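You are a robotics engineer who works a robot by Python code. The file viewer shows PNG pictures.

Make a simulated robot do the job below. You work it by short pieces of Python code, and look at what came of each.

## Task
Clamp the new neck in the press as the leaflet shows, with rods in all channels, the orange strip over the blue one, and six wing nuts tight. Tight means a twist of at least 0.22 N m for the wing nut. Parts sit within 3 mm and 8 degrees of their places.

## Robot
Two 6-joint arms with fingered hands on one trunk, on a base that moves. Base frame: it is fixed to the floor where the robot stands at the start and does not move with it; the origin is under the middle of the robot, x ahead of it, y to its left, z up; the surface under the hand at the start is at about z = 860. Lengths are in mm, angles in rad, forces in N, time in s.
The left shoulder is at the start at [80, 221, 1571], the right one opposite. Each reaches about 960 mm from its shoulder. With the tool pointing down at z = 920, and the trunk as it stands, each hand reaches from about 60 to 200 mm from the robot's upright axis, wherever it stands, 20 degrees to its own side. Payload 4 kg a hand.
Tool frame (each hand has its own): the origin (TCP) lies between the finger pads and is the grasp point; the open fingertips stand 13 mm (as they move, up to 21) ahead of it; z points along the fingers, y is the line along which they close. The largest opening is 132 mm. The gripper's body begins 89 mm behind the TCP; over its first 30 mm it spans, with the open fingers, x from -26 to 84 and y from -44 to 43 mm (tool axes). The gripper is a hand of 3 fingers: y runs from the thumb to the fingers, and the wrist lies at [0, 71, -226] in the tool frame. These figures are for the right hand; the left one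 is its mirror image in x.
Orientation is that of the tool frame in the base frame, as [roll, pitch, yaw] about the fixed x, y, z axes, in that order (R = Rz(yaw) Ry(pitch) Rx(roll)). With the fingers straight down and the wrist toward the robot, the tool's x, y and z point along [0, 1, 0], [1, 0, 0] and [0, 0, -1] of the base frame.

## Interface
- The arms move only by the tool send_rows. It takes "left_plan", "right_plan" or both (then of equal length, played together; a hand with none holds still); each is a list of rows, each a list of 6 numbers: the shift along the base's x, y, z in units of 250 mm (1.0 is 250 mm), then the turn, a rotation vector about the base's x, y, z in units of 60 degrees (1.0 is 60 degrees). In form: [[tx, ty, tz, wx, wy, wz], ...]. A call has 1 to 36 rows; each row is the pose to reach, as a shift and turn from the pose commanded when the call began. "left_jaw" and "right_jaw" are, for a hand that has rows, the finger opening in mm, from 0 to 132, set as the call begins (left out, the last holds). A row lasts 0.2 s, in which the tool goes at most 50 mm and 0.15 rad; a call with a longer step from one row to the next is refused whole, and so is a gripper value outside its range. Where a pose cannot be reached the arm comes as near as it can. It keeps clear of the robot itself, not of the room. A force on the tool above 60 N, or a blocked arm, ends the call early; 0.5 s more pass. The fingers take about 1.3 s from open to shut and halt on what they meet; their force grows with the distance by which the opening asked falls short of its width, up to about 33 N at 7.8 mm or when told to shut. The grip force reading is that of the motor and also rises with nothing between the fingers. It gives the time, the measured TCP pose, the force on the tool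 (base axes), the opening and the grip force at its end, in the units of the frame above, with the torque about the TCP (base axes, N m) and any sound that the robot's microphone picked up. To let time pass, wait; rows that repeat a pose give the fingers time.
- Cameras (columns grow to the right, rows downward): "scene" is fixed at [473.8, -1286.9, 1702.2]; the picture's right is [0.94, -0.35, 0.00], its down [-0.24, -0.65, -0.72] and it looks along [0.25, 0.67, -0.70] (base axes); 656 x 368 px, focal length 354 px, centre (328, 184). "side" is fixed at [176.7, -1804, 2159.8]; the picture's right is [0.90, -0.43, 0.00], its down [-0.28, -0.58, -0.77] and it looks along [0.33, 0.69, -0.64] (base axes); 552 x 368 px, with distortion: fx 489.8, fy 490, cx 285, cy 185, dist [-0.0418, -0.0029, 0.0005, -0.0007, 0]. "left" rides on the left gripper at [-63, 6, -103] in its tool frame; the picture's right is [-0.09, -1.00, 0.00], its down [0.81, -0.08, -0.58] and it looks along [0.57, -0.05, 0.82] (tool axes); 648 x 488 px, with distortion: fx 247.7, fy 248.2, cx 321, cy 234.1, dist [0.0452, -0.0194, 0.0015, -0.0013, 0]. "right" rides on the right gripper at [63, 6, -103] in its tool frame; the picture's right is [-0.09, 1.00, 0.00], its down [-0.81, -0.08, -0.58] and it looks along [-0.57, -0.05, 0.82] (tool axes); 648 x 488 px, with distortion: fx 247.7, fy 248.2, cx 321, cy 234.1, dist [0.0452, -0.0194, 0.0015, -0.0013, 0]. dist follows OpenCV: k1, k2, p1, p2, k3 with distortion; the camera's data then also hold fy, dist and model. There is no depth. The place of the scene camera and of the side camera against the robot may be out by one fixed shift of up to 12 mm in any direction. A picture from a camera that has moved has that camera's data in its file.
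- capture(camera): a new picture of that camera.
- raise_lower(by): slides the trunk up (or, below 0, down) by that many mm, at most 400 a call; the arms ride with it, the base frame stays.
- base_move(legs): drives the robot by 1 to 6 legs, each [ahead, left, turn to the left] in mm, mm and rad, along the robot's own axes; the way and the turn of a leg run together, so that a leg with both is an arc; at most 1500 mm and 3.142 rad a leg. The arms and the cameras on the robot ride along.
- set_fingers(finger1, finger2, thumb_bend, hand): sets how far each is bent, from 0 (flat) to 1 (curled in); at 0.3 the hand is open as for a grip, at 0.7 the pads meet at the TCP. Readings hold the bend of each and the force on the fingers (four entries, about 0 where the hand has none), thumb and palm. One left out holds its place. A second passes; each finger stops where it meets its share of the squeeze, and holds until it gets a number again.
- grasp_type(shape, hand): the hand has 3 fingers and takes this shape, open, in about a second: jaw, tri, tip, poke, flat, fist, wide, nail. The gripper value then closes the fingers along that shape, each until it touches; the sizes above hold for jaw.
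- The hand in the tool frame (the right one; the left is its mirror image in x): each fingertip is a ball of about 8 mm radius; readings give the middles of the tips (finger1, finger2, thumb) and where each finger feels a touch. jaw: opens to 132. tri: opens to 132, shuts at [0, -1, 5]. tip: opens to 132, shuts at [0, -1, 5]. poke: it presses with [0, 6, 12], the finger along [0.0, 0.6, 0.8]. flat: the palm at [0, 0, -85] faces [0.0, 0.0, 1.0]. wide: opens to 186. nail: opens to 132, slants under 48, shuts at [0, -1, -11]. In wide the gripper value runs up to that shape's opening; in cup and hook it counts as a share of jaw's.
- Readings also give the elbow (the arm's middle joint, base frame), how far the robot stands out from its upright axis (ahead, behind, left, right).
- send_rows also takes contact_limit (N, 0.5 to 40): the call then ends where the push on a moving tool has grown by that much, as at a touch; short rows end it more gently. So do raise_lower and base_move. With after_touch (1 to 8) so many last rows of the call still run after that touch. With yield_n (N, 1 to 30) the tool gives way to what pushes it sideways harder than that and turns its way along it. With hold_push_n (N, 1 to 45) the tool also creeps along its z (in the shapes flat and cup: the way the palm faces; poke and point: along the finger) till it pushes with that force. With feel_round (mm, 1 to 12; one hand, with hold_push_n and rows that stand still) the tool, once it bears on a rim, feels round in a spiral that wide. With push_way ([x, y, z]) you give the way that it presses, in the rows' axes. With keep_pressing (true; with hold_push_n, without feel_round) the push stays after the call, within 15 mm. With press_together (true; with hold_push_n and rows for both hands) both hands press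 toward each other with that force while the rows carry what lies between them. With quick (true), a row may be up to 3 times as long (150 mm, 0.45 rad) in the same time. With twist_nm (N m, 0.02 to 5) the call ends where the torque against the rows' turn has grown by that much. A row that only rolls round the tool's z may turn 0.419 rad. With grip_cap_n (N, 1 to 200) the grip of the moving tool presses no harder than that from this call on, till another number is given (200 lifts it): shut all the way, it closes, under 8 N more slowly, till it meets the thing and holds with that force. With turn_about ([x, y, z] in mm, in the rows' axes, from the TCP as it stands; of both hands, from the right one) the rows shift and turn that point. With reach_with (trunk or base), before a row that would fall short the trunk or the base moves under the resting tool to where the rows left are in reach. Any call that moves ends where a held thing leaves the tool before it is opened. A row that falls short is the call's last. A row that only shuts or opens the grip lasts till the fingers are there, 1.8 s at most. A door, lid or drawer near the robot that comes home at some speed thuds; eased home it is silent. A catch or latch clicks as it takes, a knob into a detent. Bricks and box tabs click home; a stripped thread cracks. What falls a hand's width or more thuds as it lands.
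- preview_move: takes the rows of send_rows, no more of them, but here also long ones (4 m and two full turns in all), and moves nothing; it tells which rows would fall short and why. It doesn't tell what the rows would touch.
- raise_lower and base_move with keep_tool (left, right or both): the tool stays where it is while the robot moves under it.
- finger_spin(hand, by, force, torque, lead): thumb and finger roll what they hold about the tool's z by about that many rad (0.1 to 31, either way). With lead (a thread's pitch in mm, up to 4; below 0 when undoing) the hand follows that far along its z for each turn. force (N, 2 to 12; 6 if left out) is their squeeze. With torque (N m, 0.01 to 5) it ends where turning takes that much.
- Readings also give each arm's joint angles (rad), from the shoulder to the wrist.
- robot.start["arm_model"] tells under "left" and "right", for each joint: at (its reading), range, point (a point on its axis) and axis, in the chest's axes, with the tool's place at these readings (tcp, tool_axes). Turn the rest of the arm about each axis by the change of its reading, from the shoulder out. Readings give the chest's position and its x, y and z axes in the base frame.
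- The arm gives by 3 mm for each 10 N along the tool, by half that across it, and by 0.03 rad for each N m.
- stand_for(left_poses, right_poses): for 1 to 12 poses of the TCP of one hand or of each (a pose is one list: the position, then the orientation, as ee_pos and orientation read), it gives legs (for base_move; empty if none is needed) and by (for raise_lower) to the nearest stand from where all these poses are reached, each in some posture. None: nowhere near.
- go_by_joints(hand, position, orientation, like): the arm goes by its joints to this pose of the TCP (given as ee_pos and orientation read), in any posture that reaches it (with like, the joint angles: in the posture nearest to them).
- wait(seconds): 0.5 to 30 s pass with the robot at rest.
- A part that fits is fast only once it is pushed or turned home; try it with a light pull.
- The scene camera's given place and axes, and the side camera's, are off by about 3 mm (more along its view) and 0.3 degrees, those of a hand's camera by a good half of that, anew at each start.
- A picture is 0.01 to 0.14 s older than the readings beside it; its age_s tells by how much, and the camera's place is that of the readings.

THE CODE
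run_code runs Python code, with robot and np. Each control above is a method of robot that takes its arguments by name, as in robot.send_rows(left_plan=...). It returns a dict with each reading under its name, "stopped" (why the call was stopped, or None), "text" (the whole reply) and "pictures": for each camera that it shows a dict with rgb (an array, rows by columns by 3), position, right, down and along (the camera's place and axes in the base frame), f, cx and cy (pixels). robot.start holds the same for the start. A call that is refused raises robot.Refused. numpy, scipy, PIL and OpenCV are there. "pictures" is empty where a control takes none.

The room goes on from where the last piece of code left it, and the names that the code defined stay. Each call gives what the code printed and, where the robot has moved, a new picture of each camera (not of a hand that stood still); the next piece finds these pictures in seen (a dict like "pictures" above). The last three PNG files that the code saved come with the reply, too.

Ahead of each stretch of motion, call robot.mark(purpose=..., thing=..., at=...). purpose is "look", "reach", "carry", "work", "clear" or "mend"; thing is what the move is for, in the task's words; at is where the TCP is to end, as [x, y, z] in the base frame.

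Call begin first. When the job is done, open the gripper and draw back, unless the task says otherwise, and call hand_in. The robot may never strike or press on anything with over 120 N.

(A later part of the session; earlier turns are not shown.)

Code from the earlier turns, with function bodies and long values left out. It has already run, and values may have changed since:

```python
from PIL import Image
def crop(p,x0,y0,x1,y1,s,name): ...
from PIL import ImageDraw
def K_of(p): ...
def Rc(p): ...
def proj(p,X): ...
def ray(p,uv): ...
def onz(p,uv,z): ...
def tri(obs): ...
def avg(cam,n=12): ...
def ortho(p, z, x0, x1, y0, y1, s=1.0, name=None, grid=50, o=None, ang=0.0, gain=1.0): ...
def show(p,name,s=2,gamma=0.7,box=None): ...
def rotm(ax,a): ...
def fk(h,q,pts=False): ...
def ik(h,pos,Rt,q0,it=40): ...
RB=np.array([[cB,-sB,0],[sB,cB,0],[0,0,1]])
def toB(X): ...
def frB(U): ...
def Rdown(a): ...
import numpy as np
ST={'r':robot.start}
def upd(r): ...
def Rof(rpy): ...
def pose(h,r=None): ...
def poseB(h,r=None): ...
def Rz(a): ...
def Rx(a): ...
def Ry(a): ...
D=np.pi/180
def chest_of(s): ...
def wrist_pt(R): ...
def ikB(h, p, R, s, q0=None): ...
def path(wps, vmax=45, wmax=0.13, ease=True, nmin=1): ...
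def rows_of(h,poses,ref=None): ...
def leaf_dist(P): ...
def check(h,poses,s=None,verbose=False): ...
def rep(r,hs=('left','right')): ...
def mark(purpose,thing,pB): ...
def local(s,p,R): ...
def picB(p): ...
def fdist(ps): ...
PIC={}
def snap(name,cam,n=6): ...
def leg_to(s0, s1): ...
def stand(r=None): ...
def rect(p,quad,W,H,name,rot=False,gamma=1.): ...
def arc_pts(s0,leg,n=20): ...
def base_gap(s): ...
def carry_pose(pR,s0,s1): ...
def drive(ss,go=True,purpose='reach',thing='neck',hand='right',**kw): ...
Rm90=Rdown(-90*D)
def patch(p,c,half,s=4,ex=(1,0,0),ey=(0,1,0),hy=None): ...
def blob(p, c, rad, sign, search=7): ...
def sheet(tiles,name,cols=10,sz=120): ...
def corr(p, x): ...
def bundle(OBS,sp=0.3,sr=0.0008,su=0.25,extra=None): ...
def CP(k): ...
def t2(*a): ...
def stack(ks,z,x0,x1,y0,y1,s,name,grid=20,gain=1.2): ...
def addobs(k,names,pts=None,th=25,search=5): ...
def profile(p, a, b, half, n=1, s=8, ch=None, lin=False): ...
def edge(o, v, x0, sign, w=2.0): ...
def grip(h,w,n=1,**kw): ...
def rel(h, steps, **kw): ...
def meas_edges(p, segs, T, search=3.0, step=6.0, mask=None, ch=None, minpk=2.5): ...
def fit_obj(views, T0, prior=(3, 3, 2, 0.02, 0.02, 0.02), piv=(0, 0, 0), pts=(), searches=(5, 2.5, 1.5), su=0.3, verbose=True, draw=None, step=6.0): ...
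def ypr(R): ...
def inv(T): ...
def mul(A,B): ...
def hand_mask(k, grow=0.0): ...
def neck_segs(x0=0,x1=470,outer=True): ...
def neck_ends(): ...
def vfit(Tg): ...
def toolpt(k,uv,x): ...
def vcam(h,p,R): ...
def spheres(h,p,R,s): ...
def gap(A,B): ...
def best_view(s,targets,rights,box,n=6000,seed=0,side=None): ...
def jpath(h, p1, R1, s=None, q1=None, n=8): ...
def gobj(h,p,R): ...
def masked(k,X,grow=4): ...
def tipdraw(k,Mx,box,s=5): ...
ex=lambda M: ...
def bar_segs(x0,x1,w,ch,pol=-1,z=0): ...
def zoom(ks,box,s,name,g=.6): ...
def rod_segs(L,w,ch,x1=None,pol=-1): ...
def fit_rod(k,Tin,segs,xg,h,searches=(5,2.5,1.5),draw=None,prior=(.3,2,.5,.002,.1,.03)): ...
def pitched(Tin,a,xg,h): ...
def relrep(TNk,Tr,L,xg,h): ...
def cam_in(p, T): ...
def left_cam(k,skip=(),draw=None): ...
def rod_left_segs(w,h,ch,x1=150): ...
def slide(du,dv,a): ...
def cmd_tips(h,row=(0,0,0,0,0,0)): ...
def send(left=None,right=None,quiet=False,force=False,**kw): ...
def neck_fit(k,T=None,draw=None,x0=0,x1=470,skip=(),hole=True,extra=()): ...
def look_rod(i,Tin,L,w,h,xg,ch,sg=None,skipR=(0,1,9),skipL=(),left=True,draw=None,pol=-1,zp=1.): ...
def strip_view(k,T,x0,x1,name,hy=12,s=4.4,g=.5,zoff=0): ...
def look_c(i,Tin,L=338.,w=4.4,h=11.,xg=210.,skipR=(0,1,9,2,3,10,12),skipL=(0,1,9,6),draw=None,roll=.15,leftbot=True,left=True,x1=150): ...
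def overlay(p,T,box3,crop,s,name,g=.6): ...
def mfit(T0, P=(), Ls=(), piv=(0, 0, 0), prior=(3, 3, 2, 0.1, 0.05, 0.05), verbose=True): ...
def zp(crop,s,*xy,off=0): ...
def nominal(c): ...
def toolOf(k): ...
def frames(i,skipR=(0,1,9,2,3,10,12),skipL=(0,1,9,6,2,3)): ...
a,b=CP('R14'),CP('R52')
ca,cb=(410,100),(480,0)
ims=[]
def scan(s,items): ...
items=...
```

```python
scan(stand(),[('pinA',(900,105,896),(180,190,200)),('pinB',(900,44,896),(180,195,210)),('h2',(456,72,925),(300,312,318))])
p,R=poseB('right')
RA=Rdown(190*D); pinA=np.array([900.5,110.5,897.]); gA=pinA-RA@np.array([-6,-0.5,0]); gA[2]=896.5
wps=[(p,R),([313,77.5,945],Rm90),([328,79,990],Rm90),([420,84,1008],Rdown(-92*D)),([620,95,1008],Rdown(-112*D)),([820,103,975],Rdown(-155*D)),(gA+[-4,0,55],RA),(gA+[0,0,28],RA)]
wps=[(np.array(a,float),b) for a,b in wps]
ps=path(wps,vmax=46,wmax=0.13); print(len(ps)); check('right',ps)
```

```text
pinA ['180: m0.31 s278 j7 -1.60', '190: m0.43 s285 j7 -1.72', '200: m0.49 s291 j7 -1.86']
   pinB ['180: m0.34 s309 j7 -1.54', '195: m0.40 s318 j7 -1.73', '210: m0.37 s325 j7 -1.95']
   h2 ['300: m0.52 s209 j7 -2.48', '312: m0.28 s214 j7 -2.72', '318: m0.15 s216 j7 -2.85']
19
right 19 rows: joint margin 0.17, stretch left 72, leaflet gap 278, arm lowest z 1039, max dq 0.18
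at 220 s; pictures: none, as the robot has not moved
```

```python
mark('reach','pin',gA)
r=send(right=ps)
r=upd(robot.set_fingers(finger1=0.56,finger2=0.65,thumb_bend=0.65,hand='right')); rep(r,['right']); print(r['right_fingertips'],r['right_bend'],r['right_shape'])
snap('R69','right',10); show(PIC['R69'],'a.png',2)
```

```text
right p [903.56 104.99 924.6 ] yaw -170.07 z [   10.     4. -1000.] F [-0.49 -0.08  0.  ] T [ 0.02 -0.01  0.  ] w 13.1 gf 0.1
stand [ 628.12 -224.48   90.02 1487.2 ] t 225.3
right p [903.2  104.95 924.4 ] yaw -170.07 z [   10.     4. -1000.] F [0.58 0.03 0.8 ] T [0.   0.   0.01] w 11.9 gf 0.1
stand [ 628.12 -224.48   90.02 1487.2 ] t 226.7
[[11.4, 17.6, -5.0], [-12.4, 7.5, -7.5], [0.5, -8.2, -5.6]] [0.69, 0.74, 0.63] fingers
at 227 s; pictures: scene, right, side, a.png
```

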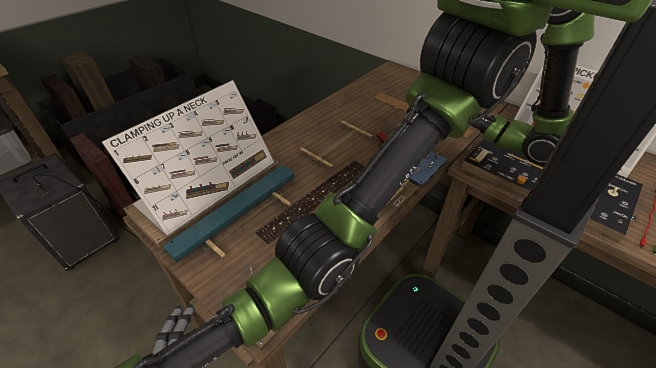

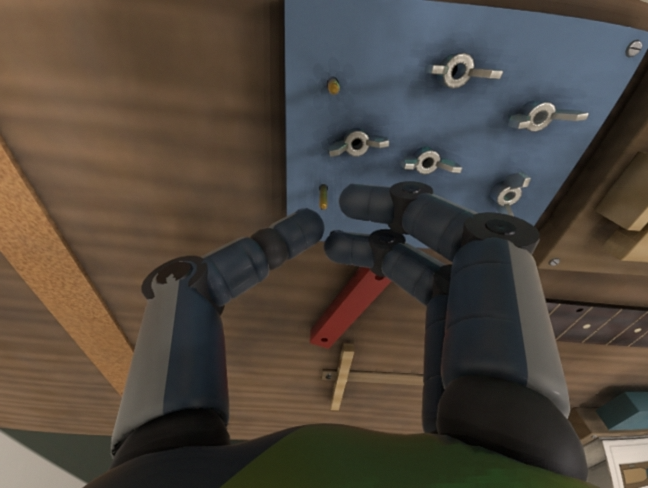

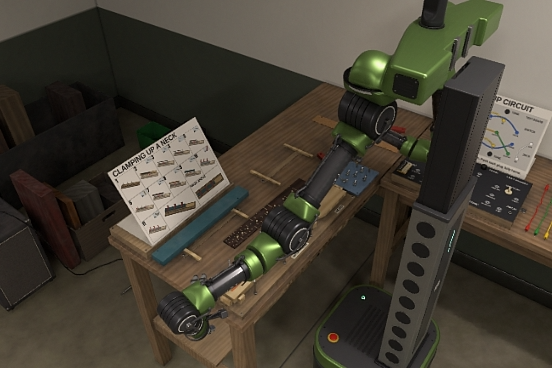

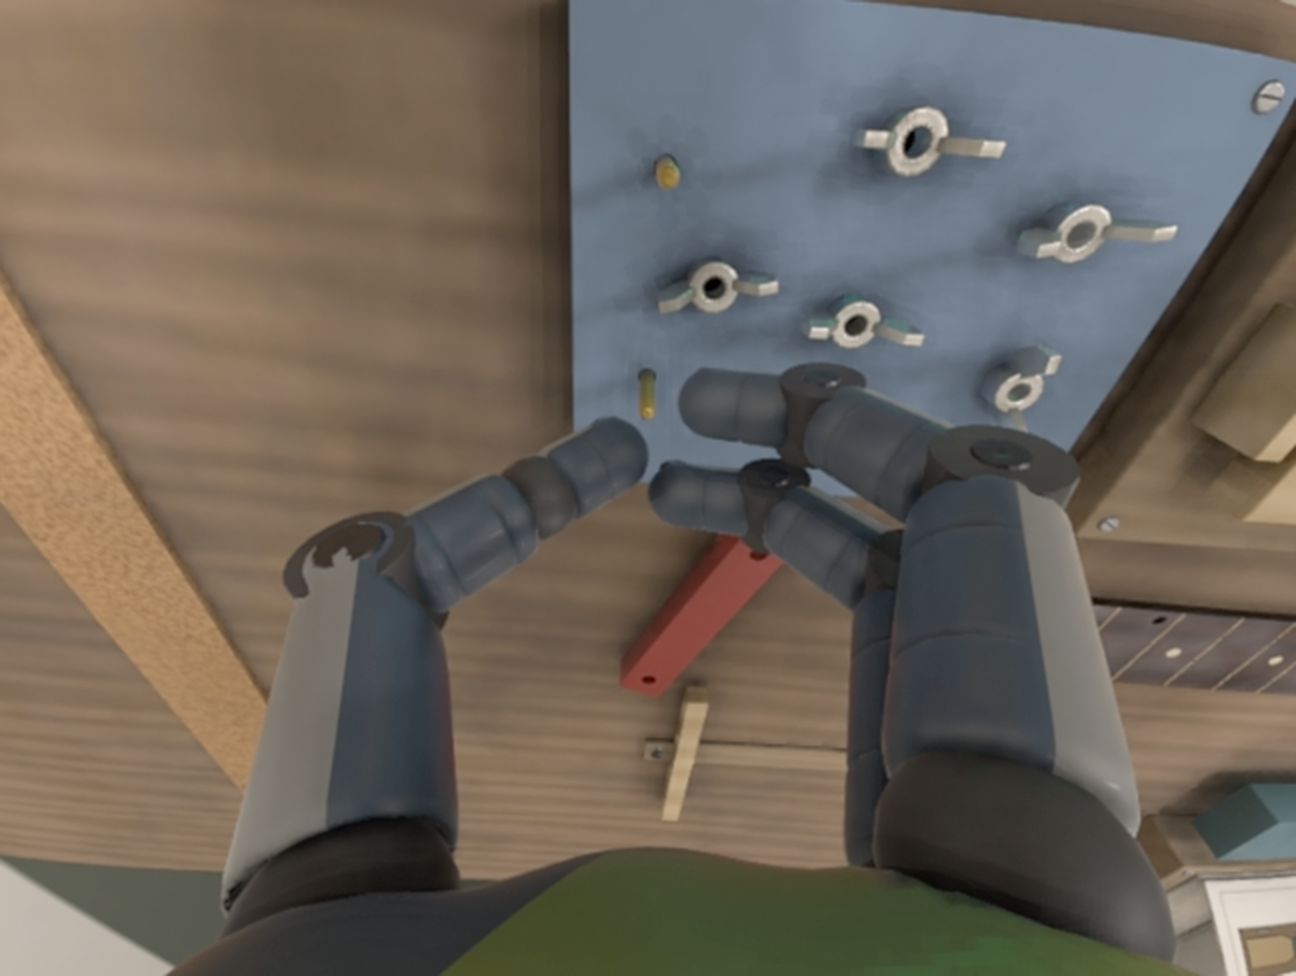

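```python
r=upd(robot.wait(seconds=0.5)); print(r['right_fingertips'],r['right_bend'],r['right_shape'],r['right_finger forces'],r['clock'])
snap('R70','right',10); zoom(['R69','R70'],(260,140,420,290),4.5,'a.png')
```

```text
[[12.0, 18.6, -3.6], [-12.6, 5.1, -6.5], [0.1, -9.4, -1.6]] [0.66, 0.74, 0.65] fingers [0.0, 0.0, 0.1, 0.0, 0.0, 0.0] 227.2
at 227 s; pictures: scene, side, a.png
```

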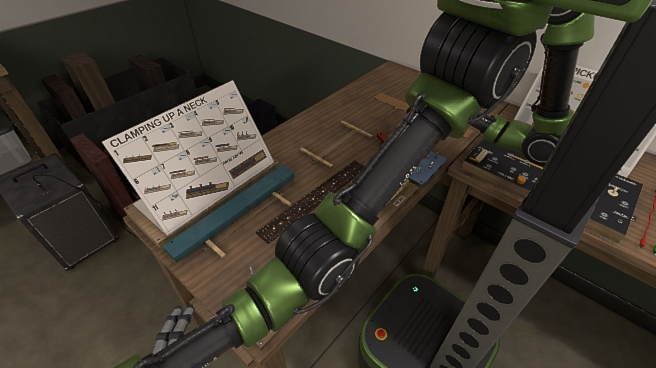

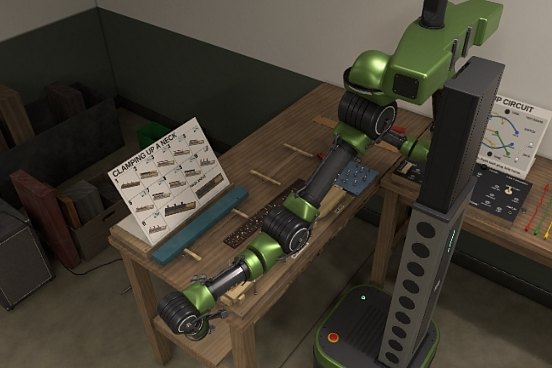

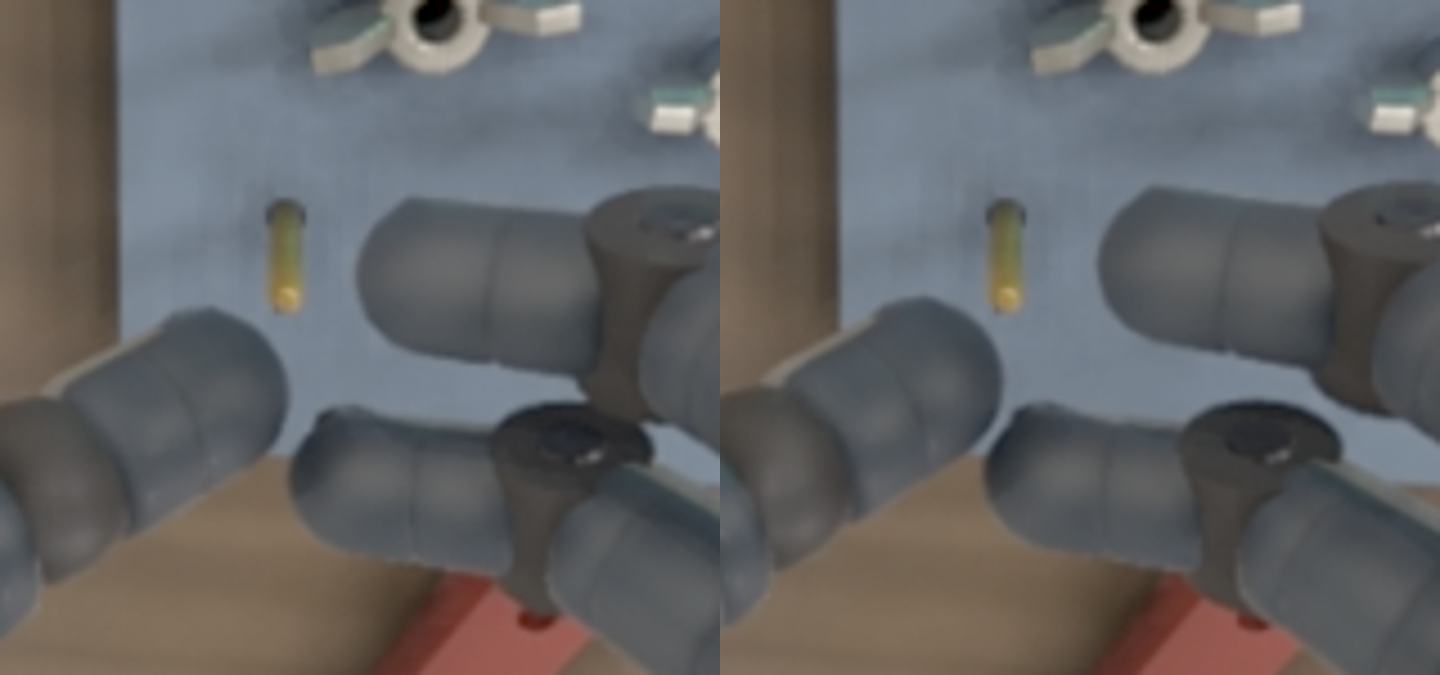

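```python
for i in range(3):
    r=upd(robot.wait(seconds=0.7)); print(r['right_fingertips'],r['right_bend'],r['right_finger forces'],r['clock'])
    if abs(r['right_bend'][0]-.56)<.015: break
snap('R70','right',10); zoom(['R69','R70'],(260,140,420,290),4.5,'a.png')
p=CP('R69')
print('A top',tri([(a,zp(ca,6,413,353)),(b,zp(cb,7,398,603)),(p,zp((260,140),4.5,286,298))]))
print('A base',tri([(a,zp(ca,6,337,312)),(b,zp(cb,7,194,578)),(p,zp((260,140),4.5,286,214))]))
print(onz(p,zp((260,140),4.5,286,298),897),onz(p,zp((260,140),4.5,286,214),870))
zoom(['R69'],(310,60,360,110),16,'b.png')
```

```text
[[11.6, 21.3, -0.7], [-11.8, 6.0, -4.8], [-0.5, -13.3, 0.9]] [0.64, 0.73, 0.65] [0.0, 0.0, 0.0, 0.0, 0.0, 0.0] 227.9
[[11.5, 24.8, 1.6], [-11.7, 7.6, -3.0], [0.5, -18.4, 3.8]] [0.61, 0.72, 0.65] [0.0, 0.1, 0.0, 0.0, 0.1, 0.0] 228.6
[[12.6, 27.3, 2.7], [-12.2, 9.2, -1.0], [0.5, -18.4, 3.8]] [0.59, 0.71, 0.65] [0.0, 0.1, 0.1, 0.0, 0.1, 0.0] 229.3
A top (array([901.93, 111.16, 898.65]), [0.75, 0.6, 0.41])
A base (array([901.66, 111.18, 872.36]), [1.66, 1.11, 0.72])
[902.19 112.34 897.  ] [902.27 112.5  870.  ]
at 229 s; pictures: scene, right, side, a.png, b.png
```

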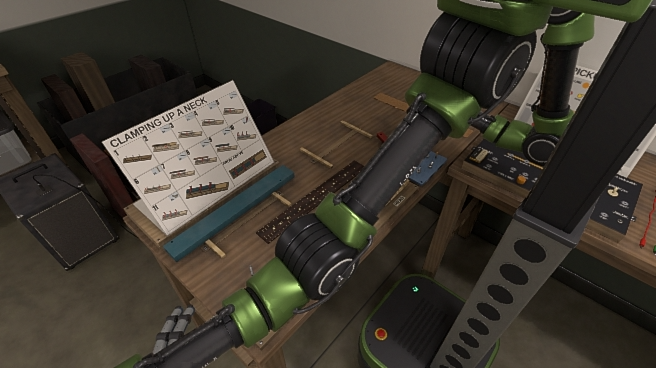

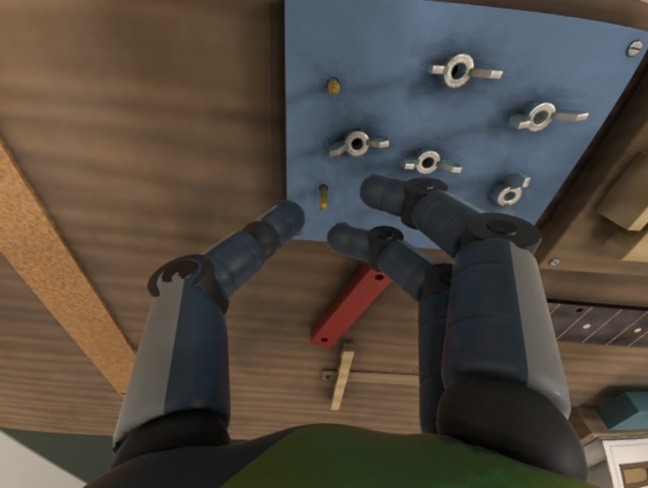

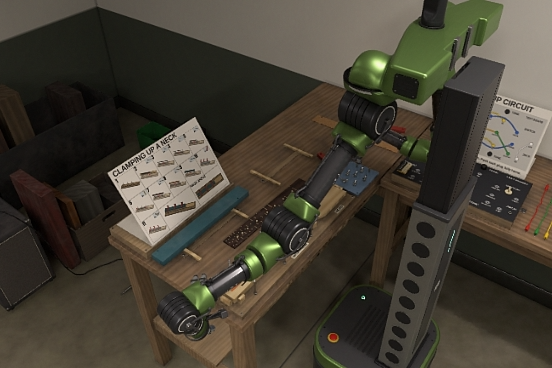

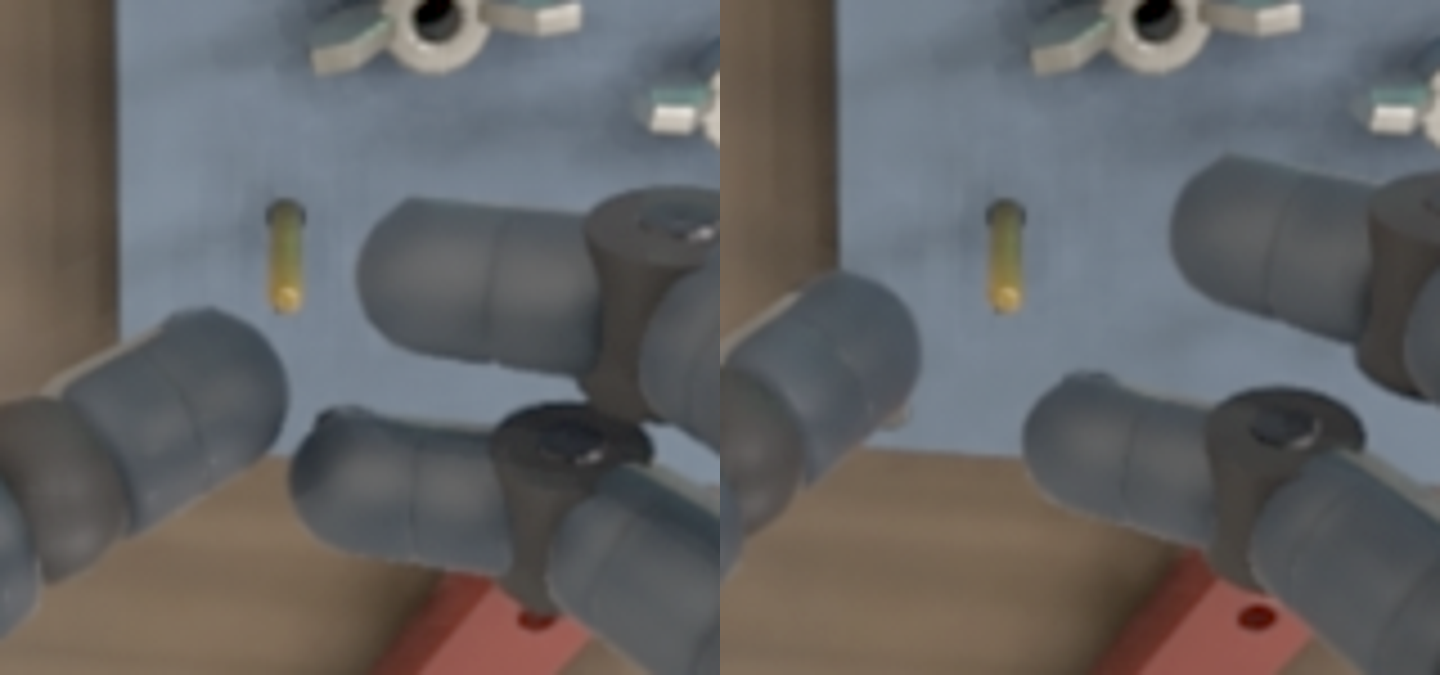

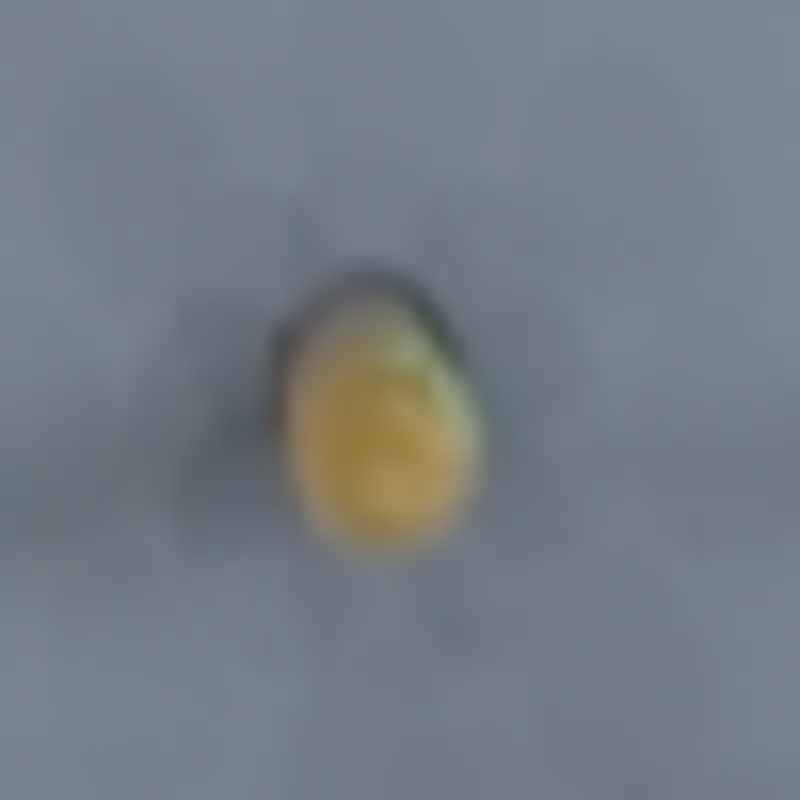

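```python
r=upd(robot.wait(seconds=1.0)); print(r['right_fingertips'],r['right_bend'])
p=CP('R70'); top=onz(p,zp((260,140),4.5,1006,298,off=720),897.5); base=onz(p,zp((260,140),4.5,1006,214,off=720),870.5); print(top,base)
Gt=toolOf('R70'); print(Gt[0],Gt[1].T@(top-Gt[0]))
goal=np.array([top[0],top[1],891.])-Gt[1]@np.array([-6,-0.3,4]); d_=goal-Gt[0]; print(d_)
print('pinB',onz(CP('R69'),zp((310,60),16,388,470),897.5),onz(CP('R69'),zp((310,60),16,372,360),870.5))
if r['right_fingertips'][1][1]>11:
    r=rel('right',[d_*[.6,.6,.25],d_*[1,1,.55],d_*[1,1,.85],d_,d_]); print(r['right_fingertips'],r['right_bend'],r['right_finger forces'])
    snap('R71','right',10); zoom(['R71'],(260,140,420,290),7,'a.png')
```

```text
[[12.4, 31.0, 5.1], [-11.4, 13.3, 2.0], [0.5, -18.4, 3.8]] [0.56, 0.69, 0.65]
[902.22 112.06 897.5 ] [902.29 112.27 870.5 ]
[903.45 105.19 925.09] [-6.95  0.33 27.6 ]
[ -0.54   0.9  -30.1 ]
pinB [902.3   51.43 897.5 ] [902.06  50.69 870.5 ]
right p [901.85 104.77 895.7 ] yaw -170.07 z [   10.     4. -1000.] F [-0.49 -0.08  0.4 ] T [ 0.    0.   -0.04] w 35.2 gf 0.1
stand [ 628.12 -224.48   90.02 1487.2 ] t 231.8
[[12.4, 31.0, 5.1], [-12.0, 15.7, 4.5], [0.5, -18.4, 3.8]] [0.56, 0.65, 0.65] [0.0, 0.1, 0.1, 0.0, 0.0, 0.1]
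at 232 s; pictures: scene, right, side, a.png
```

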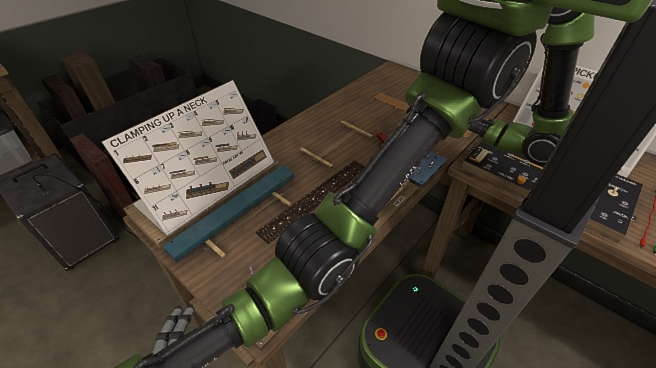

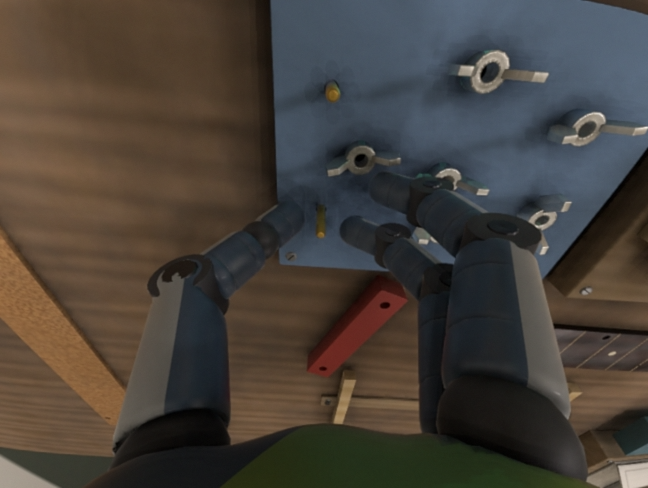

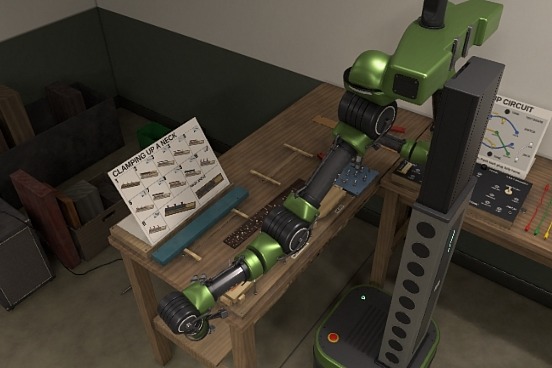

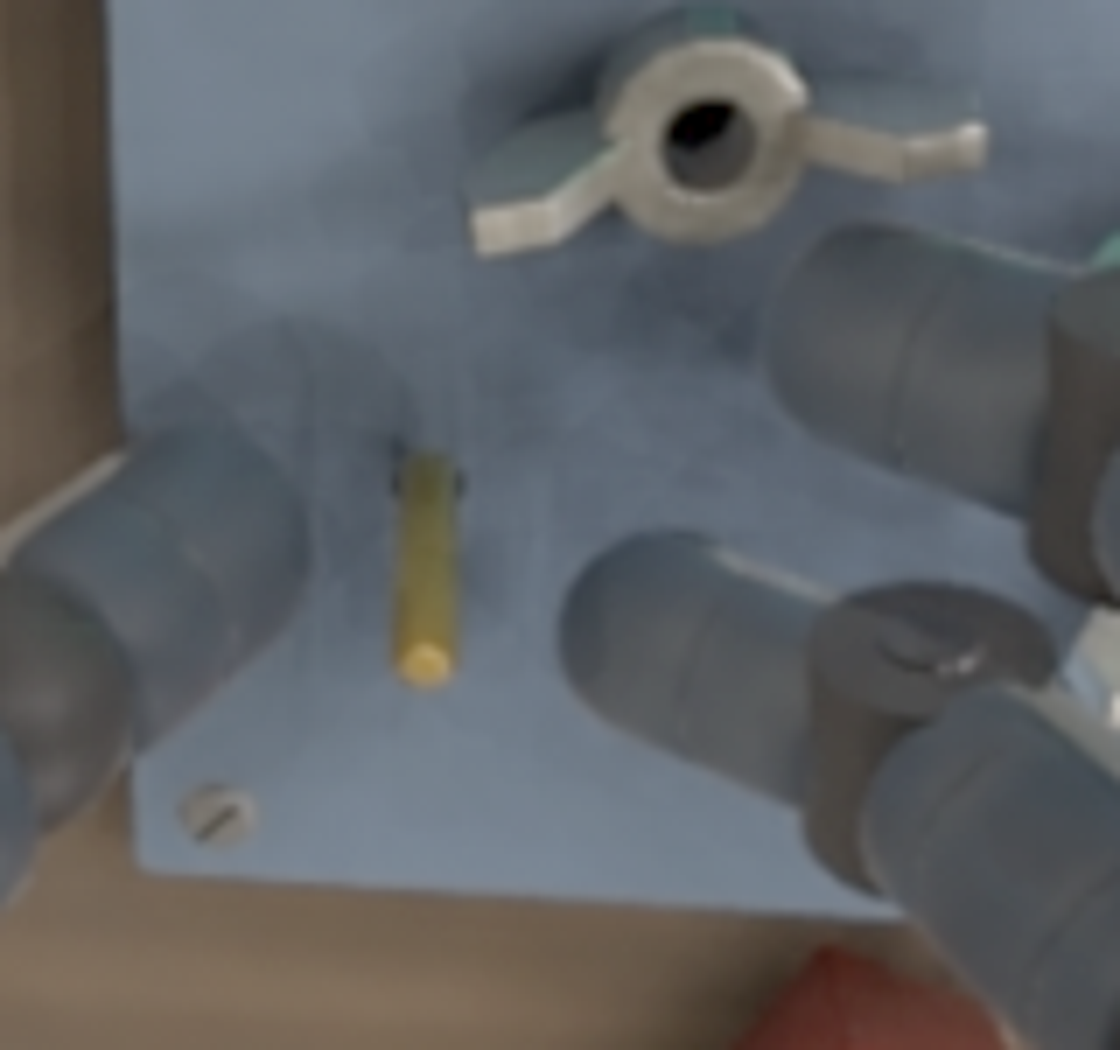

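```python
def camT(k): return cam_in(CP(k),toolOf(k))
def draw_tips(k,crop,s,name,extra=(),tips=None,g=.6):
    p=camT(k); I=Image.fromarray((255*(p['rgb'][crop[1]:crop[3],crop[0]:crop[2]]/255.)**g).astype(np.uint8)).resize((int((crop[2]-crop[0])*s),int((crop[3]-crop[1])*s)),Image.BICUBIC); d=ImageDraw.Draw(I)
    for c in (tips or PIC[k]['st']['right_fingertips']):
        c=np.array(c,float); v=c-p['position']; v/=np.linalg.norm(v); e1=np.cross(v,[0,1,0]); e1/=np.linalg.norm(e1); e2=np.cross(v,e1)
        t=np.linspace(0,2*np.pi,40)[:,None]; uv=(proj(p,c+8*(np.cos(t)*e1+np.sin(t)*e2))+.5-crop[:2])*s; d.line([tuple(x) for x in uv],fill=(0,255,0))
    for X in extra:
        uv=(proj(p,np.array(X,float))+.5-crop[:2])*s; d.line([tuple(x) for x in uv.reshape(-1,2)],fill=(255,0,0))
    I.save(name)
def circ(c,r,n=24): t=np.linspace(0,2*np.pi,n); return np.array(c,float)+np.stack([r*np.cos(t),r*np.sin(t),0*t],1)
p=CP('R71'); c7=(260,140); Gt=toolOf('R71')
for z in (896.5,897.5,898.5):
    top=onz(p,zp(c7,7,425,662),z); print(top,Gt[1].T@(top-Gt[0]))
for z in (869.5,870.5,871.5):
    base=onz(p,zp(c7,7,429,483),z); print(base,Gt[1].T@(base-Gt[0]))
print(tri([(p,zp(c7,7,425,662)),(CP('R70'),zp(c7,4.5,286,298))]),tri([(p,zp(c7,7,429,483)),(CP('R70'),zp(c7,4.5,286,214))]))
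draw_tips('R71',(260,140,420,290),7,'a.png',[circ((-6,0,-2.5),2.4),circ((-6,0,24.5),3)])
```

```text
[902.12 111.46 896.5 ] [-6.96 -1.34 -1.85]
[902.16 110.75 897.5 ] [-6.25 -1.27 -2.85]
[902.2  110.04 898.5 ] [-5.55 -1.19 -3.85]
[902.08 111.9  869.5 ] [-7.35 -1.09 25.15]
[902.12 111.34 870.5 ] [-6.79 -1.04 24.15]
[902.15 110.77 871.5 ] [-6.23 -0.98 23.15]
(array([901.84, 116.56, 889.28]), [0.03, 0.03]) (array([901.9 , 116.26, 861.75]), [0.08, 0.08])
at 232 s; pictures: a.png
```

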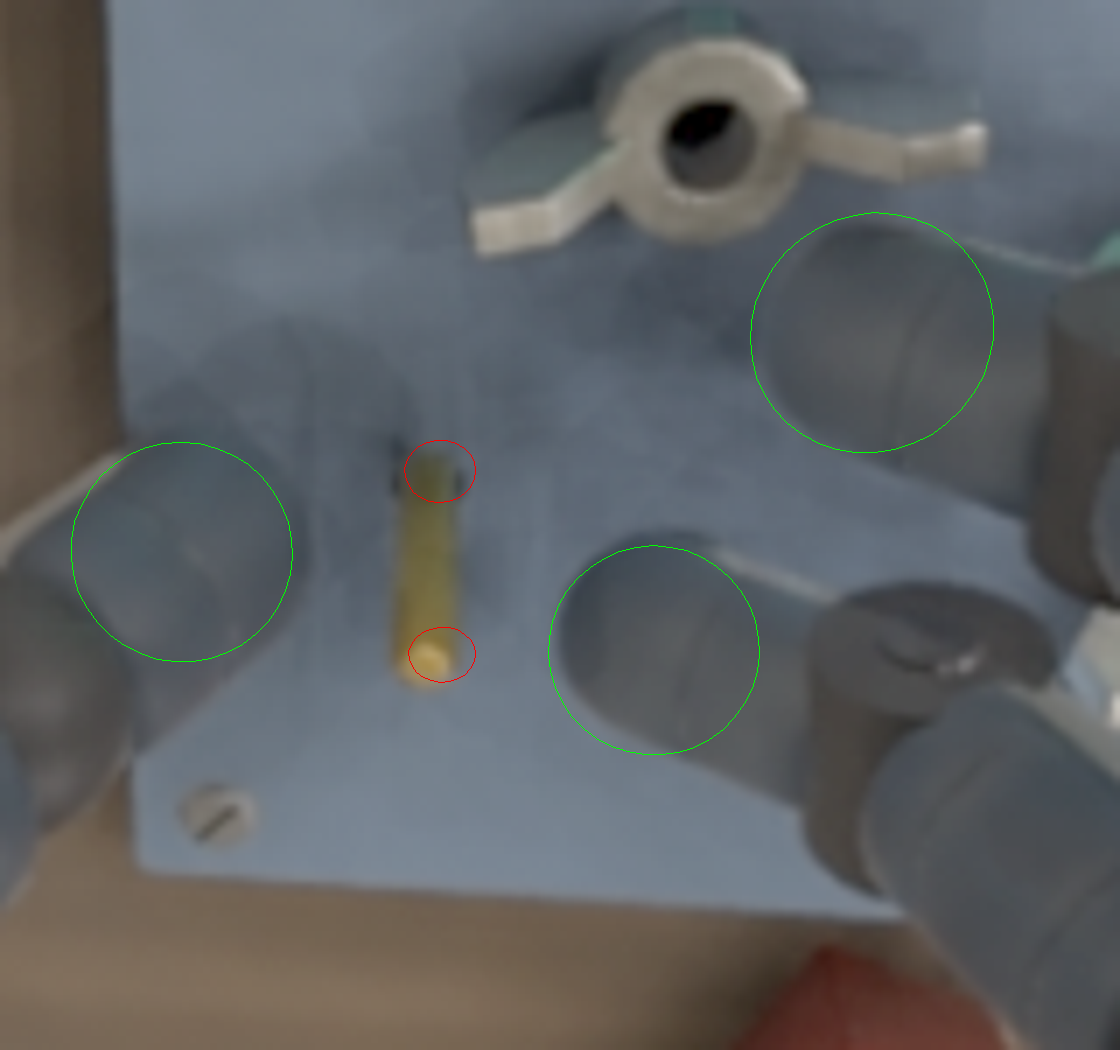

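```python
r=upd(robot.set_fingers(finger2=0.74,thumb_bend=0.74,hand='right'))
def fr(r): print(r['clock'],r['right_fingertips'],r['right_bend'],r['right_finger forces'],r.get('right_touch'),RB.T@np.array(r['right_force']))
fr(r)
snap('R72','right',10); draw_tips('R72',(270,160,390,270),9,'a.png',[circ((-6,0,-2.5),2.4),circ((-6,0,24.5),3)])
```

```text
233.2 [[12.4, 31.0, 5.1], [-11.7, 7.5, 3.4], [0.2, -6.4, 2.3]] [0.56, 0.71, 0.72] [0.0, 4.2, 0.1, 0.0, 4.8, 0.0] [None, [-7.8, 2.9, 2.1], [-5.6, -1.1, 4.0]] [ 0.07 -0.72  0.5 ]
at 233 s; pictures: scene, right, side, a.png
```

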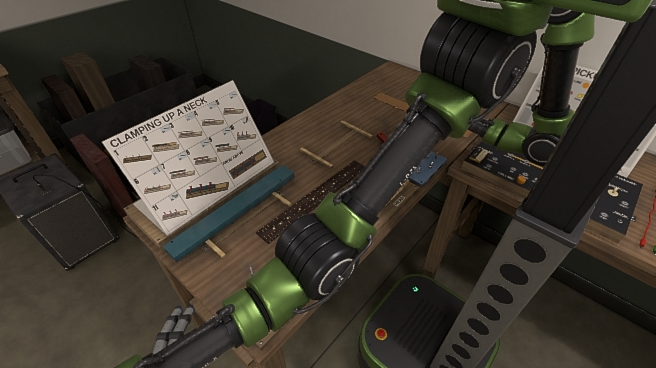

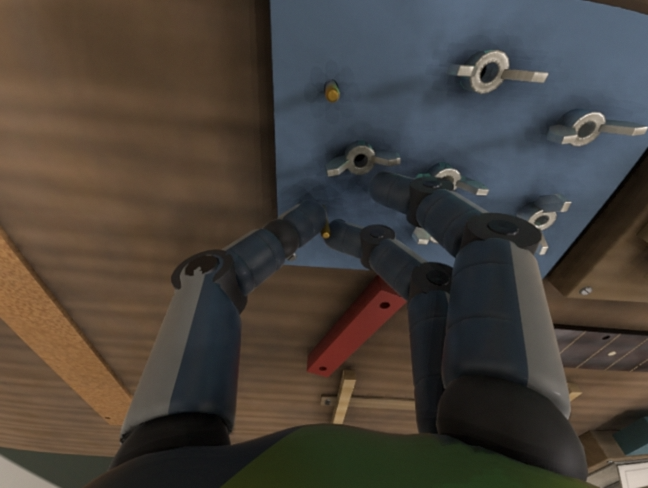

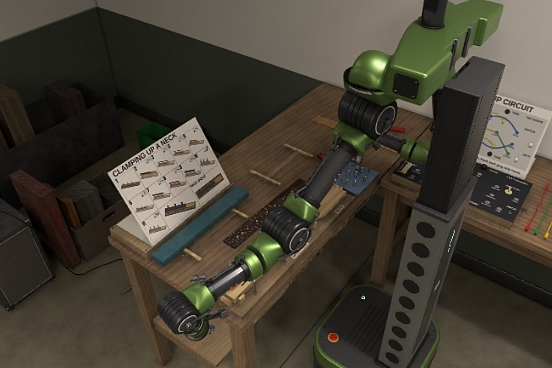

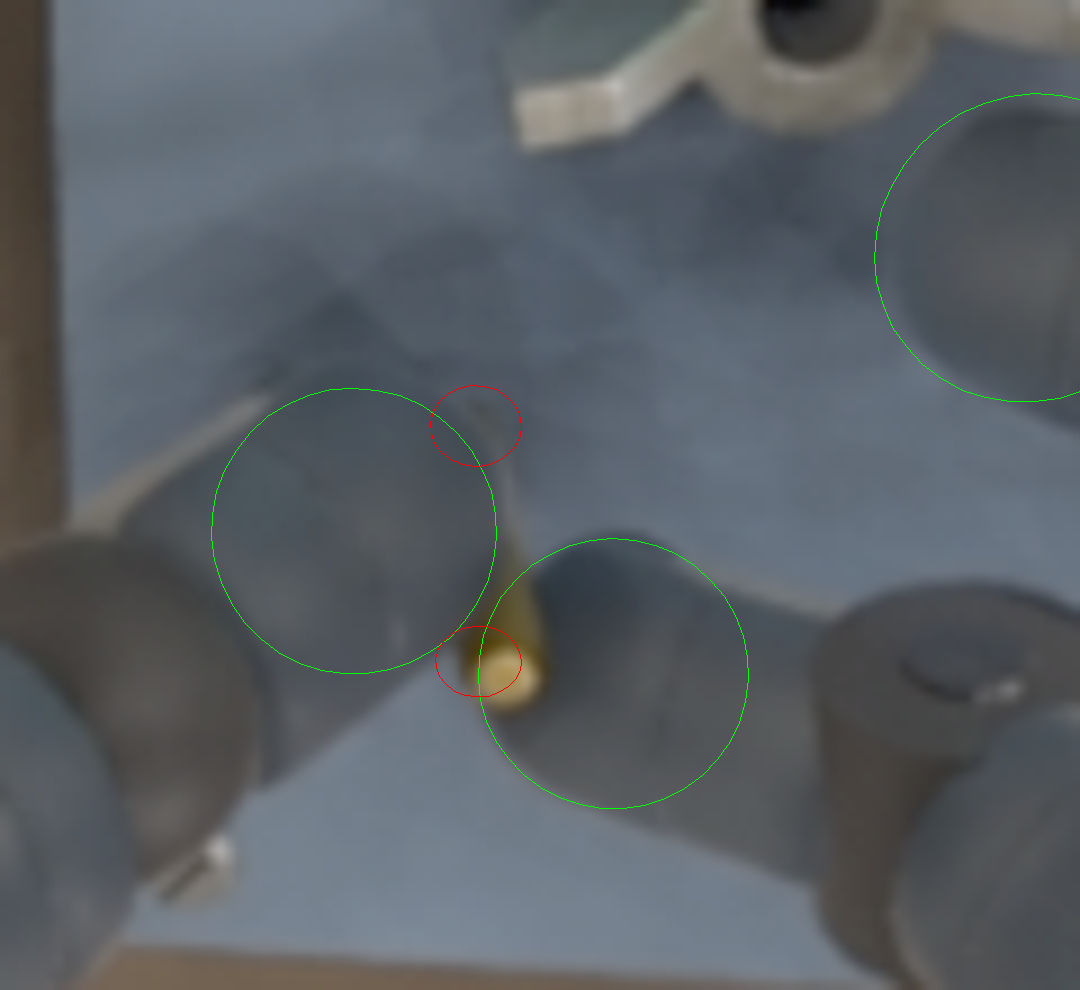

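```python
mark('carry','pin',[456,72,925])
Rt_=poseB('right')[1]; d_=Rt_@np.array([0.7,-3.0,0])
r=rel('right',[d_*.5,d_,d_]); fr(r)
snap('R73','right',10); draw_tips('R73',(270,160,390,270),9,'a.png',[circ((-6,0,-2.5),2.4),circ((-6,0,24.5),3)],g=.5)
```

```text
right p [903.19 106.21 894.9 ] yaw -170.07 z [   10.     4. -1000.] F [-0.05 -0.09  0.1 ] T [-0.02  0.01  0.02] w 23.1 gf 5.7
stand [ 627.99 -224.52   90.02 1487.2 ] t 234.1
234.1 [[12.4, 31.0, 5.1], [-12.1, 7.9, 3.1], [0.4, -5.6, 2.3]] [0.56, 0.71, 0.73] [0.1, 5.4, 0.1, 0.0, 5.1, 0.0] [None, [-7.9, 3.4, 2.8], [-5.5, 0.0, 2.4]] [-0.05 -0.09  0.1 ]
at 234 s; pictures: scene, side, a.png
```

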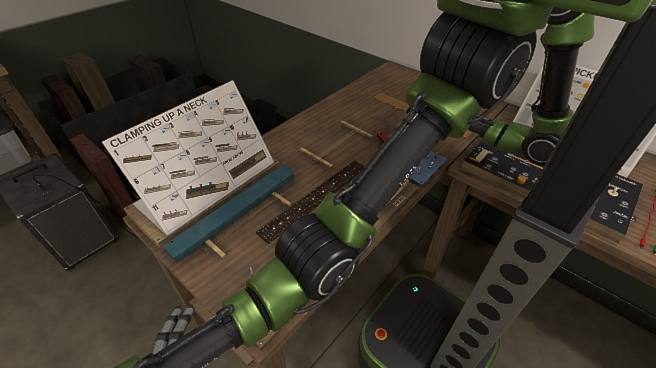

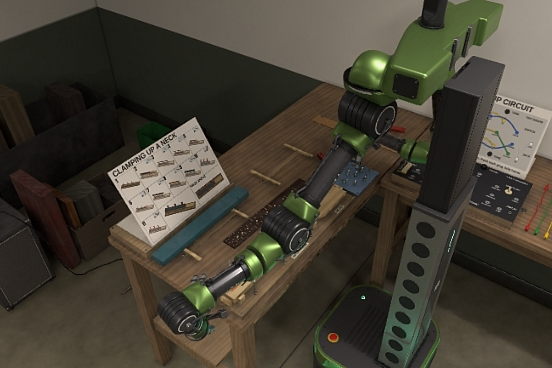

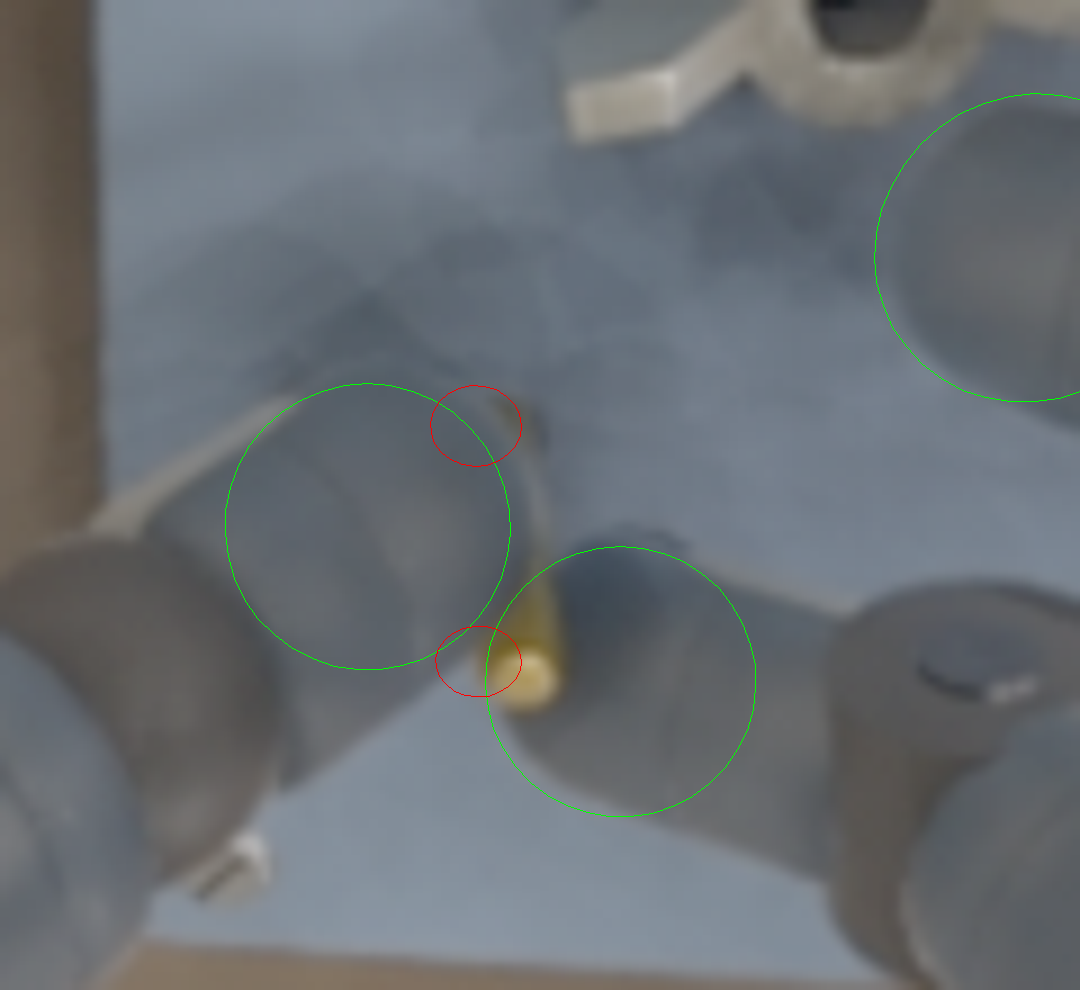

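```python
r=rel('right',[[0,0,3],[0,0,7],[0,0,12],[0,0,19],[0,0,28],[0,0,38]]); fr(r)
snap('R74','right',10); draw_tips('R74',(270,160,390,270),9,'a.png',g=.5)
```

```text
right p [903.27 105.94 933.4 ] yaw -170.07 z [   10.     4. -1000.] F [ 0.26 -0.36  0.1 ] T [-0.03 -0.04  0.01] w 23.1 gf 5.8
stand [ 628.12 -224.48   90.02 1487.2 ] t 235.7
235.7 [[12.4, 31.0, 5.1], [-12.1, 7.9, 3.1], [0.4, -5.6, 2.3]] [0.56, 0.71, 0.73] [0.0, 5.4, 0.1, 0.1, 5.4, 0.1] [None, [-8.7, 4.2, 2.1], [-5.5, -0.7, 3.2]] [ 0.26 -0.36  0.1 ]
at 236 s; pictures: scene, right, side, a.png
```

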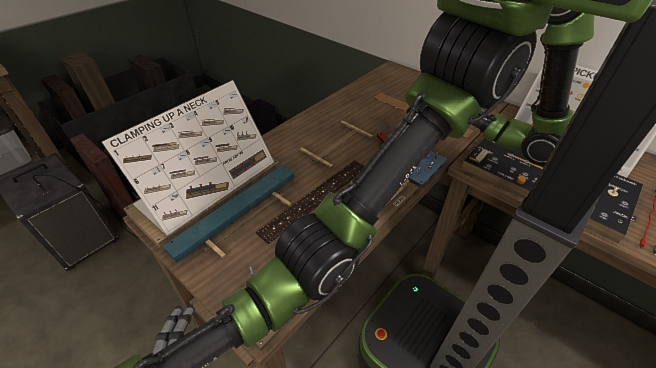

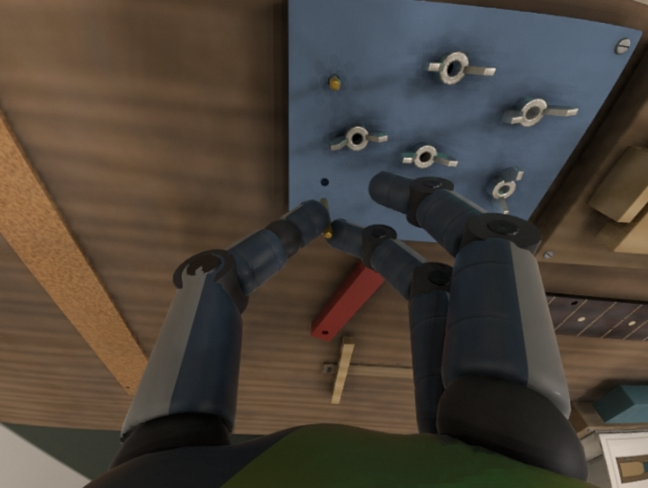

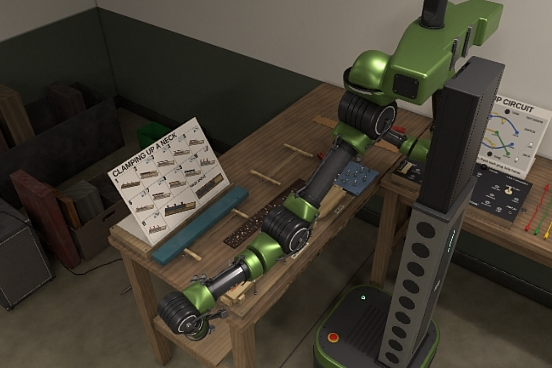

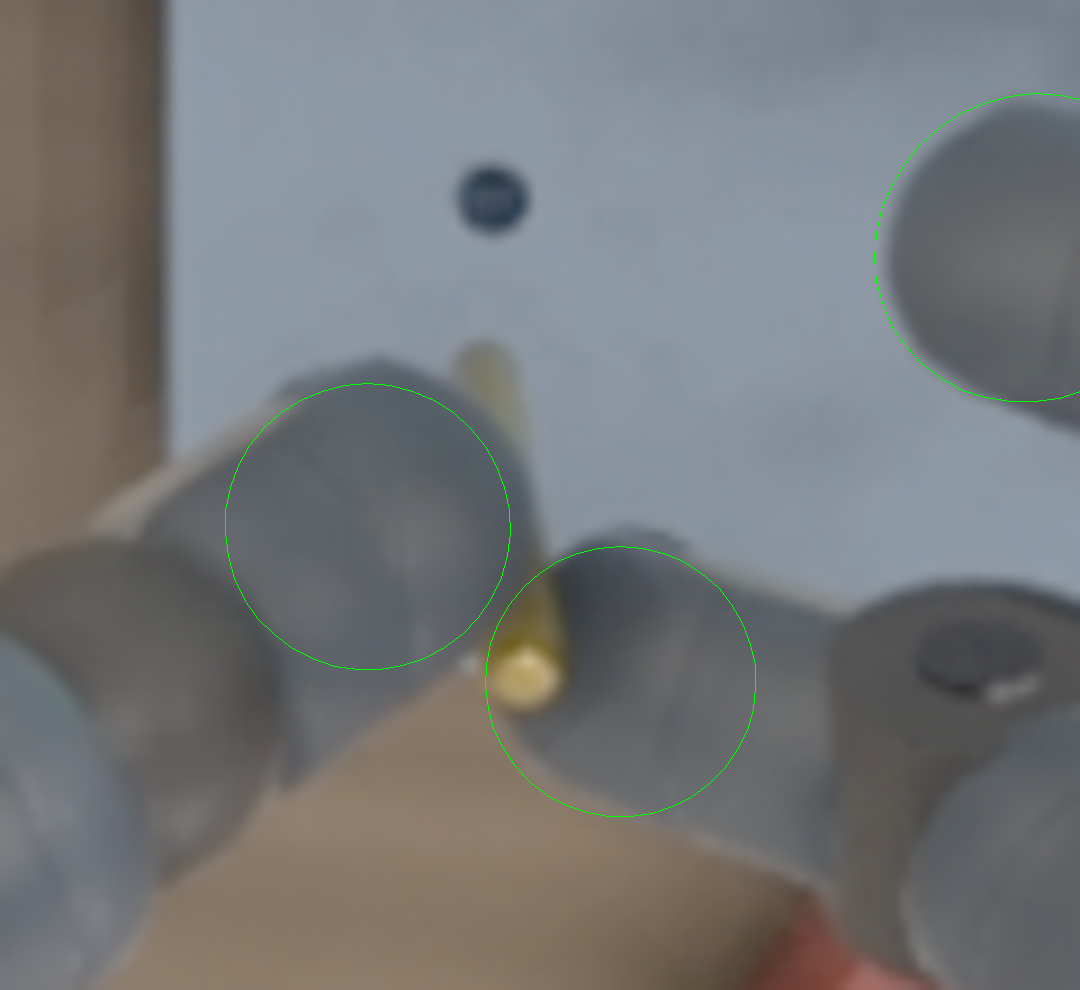

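```python
def onplane(p,uv,ax,val):
    v=ray(p,uv)[0]; return p['position']+v*(val-p['position'][ax])/v[ax]
pT=camT('R74'); c9=(270,160)
topT=onplane(pT,zp(c9,9,525,677),2,-3.7); print('top',topT)
for z in (28,30,32,34,36): print(z,onplane(pT,zp(c9,9,486,366),2,z))
print('hole in R73',onplane(camT('R73'),zp(c9,9,508,437),2,22.5))
p=CP('R74'); hc=onz(p,zp(c9,9,493,200),872.3); print(hc, np.linalg.norm(onz(p,zp(c9,9,458,200),872.3)-onz(p,zp(c9,9,529,200),872.3)))
print('pin dia',np.linalg.norm(onplane(pT,zp(c9,9,486,665),2,-3)-onplane(pT,zp(c9,9,566,665),2,-3)), np.linalg.norm(onplane(pT,zp(c9,9,454,370),2,32)-onplane(pT,zp(c9,9,519,370),2,32)))
```

```text
top [-6.42  2.54 -3.7 ]
28 [-3.46  0.91 28.  ]
30 [-4.49  0.84 30.  ]
32 [-5.53  0.76 32.  ]
34 [-6.56  0.69 34.  ]
36 [-7.59  0.61 36.  ]
hole in R73 [-5.86  2.08 22.5 ]
[902.65 110.68 872.3 ] 5.6148130953905415
pin dia 4.45159676218259 4.447683953521849
at 236 s; pictures: none, as the robot has not moved
```

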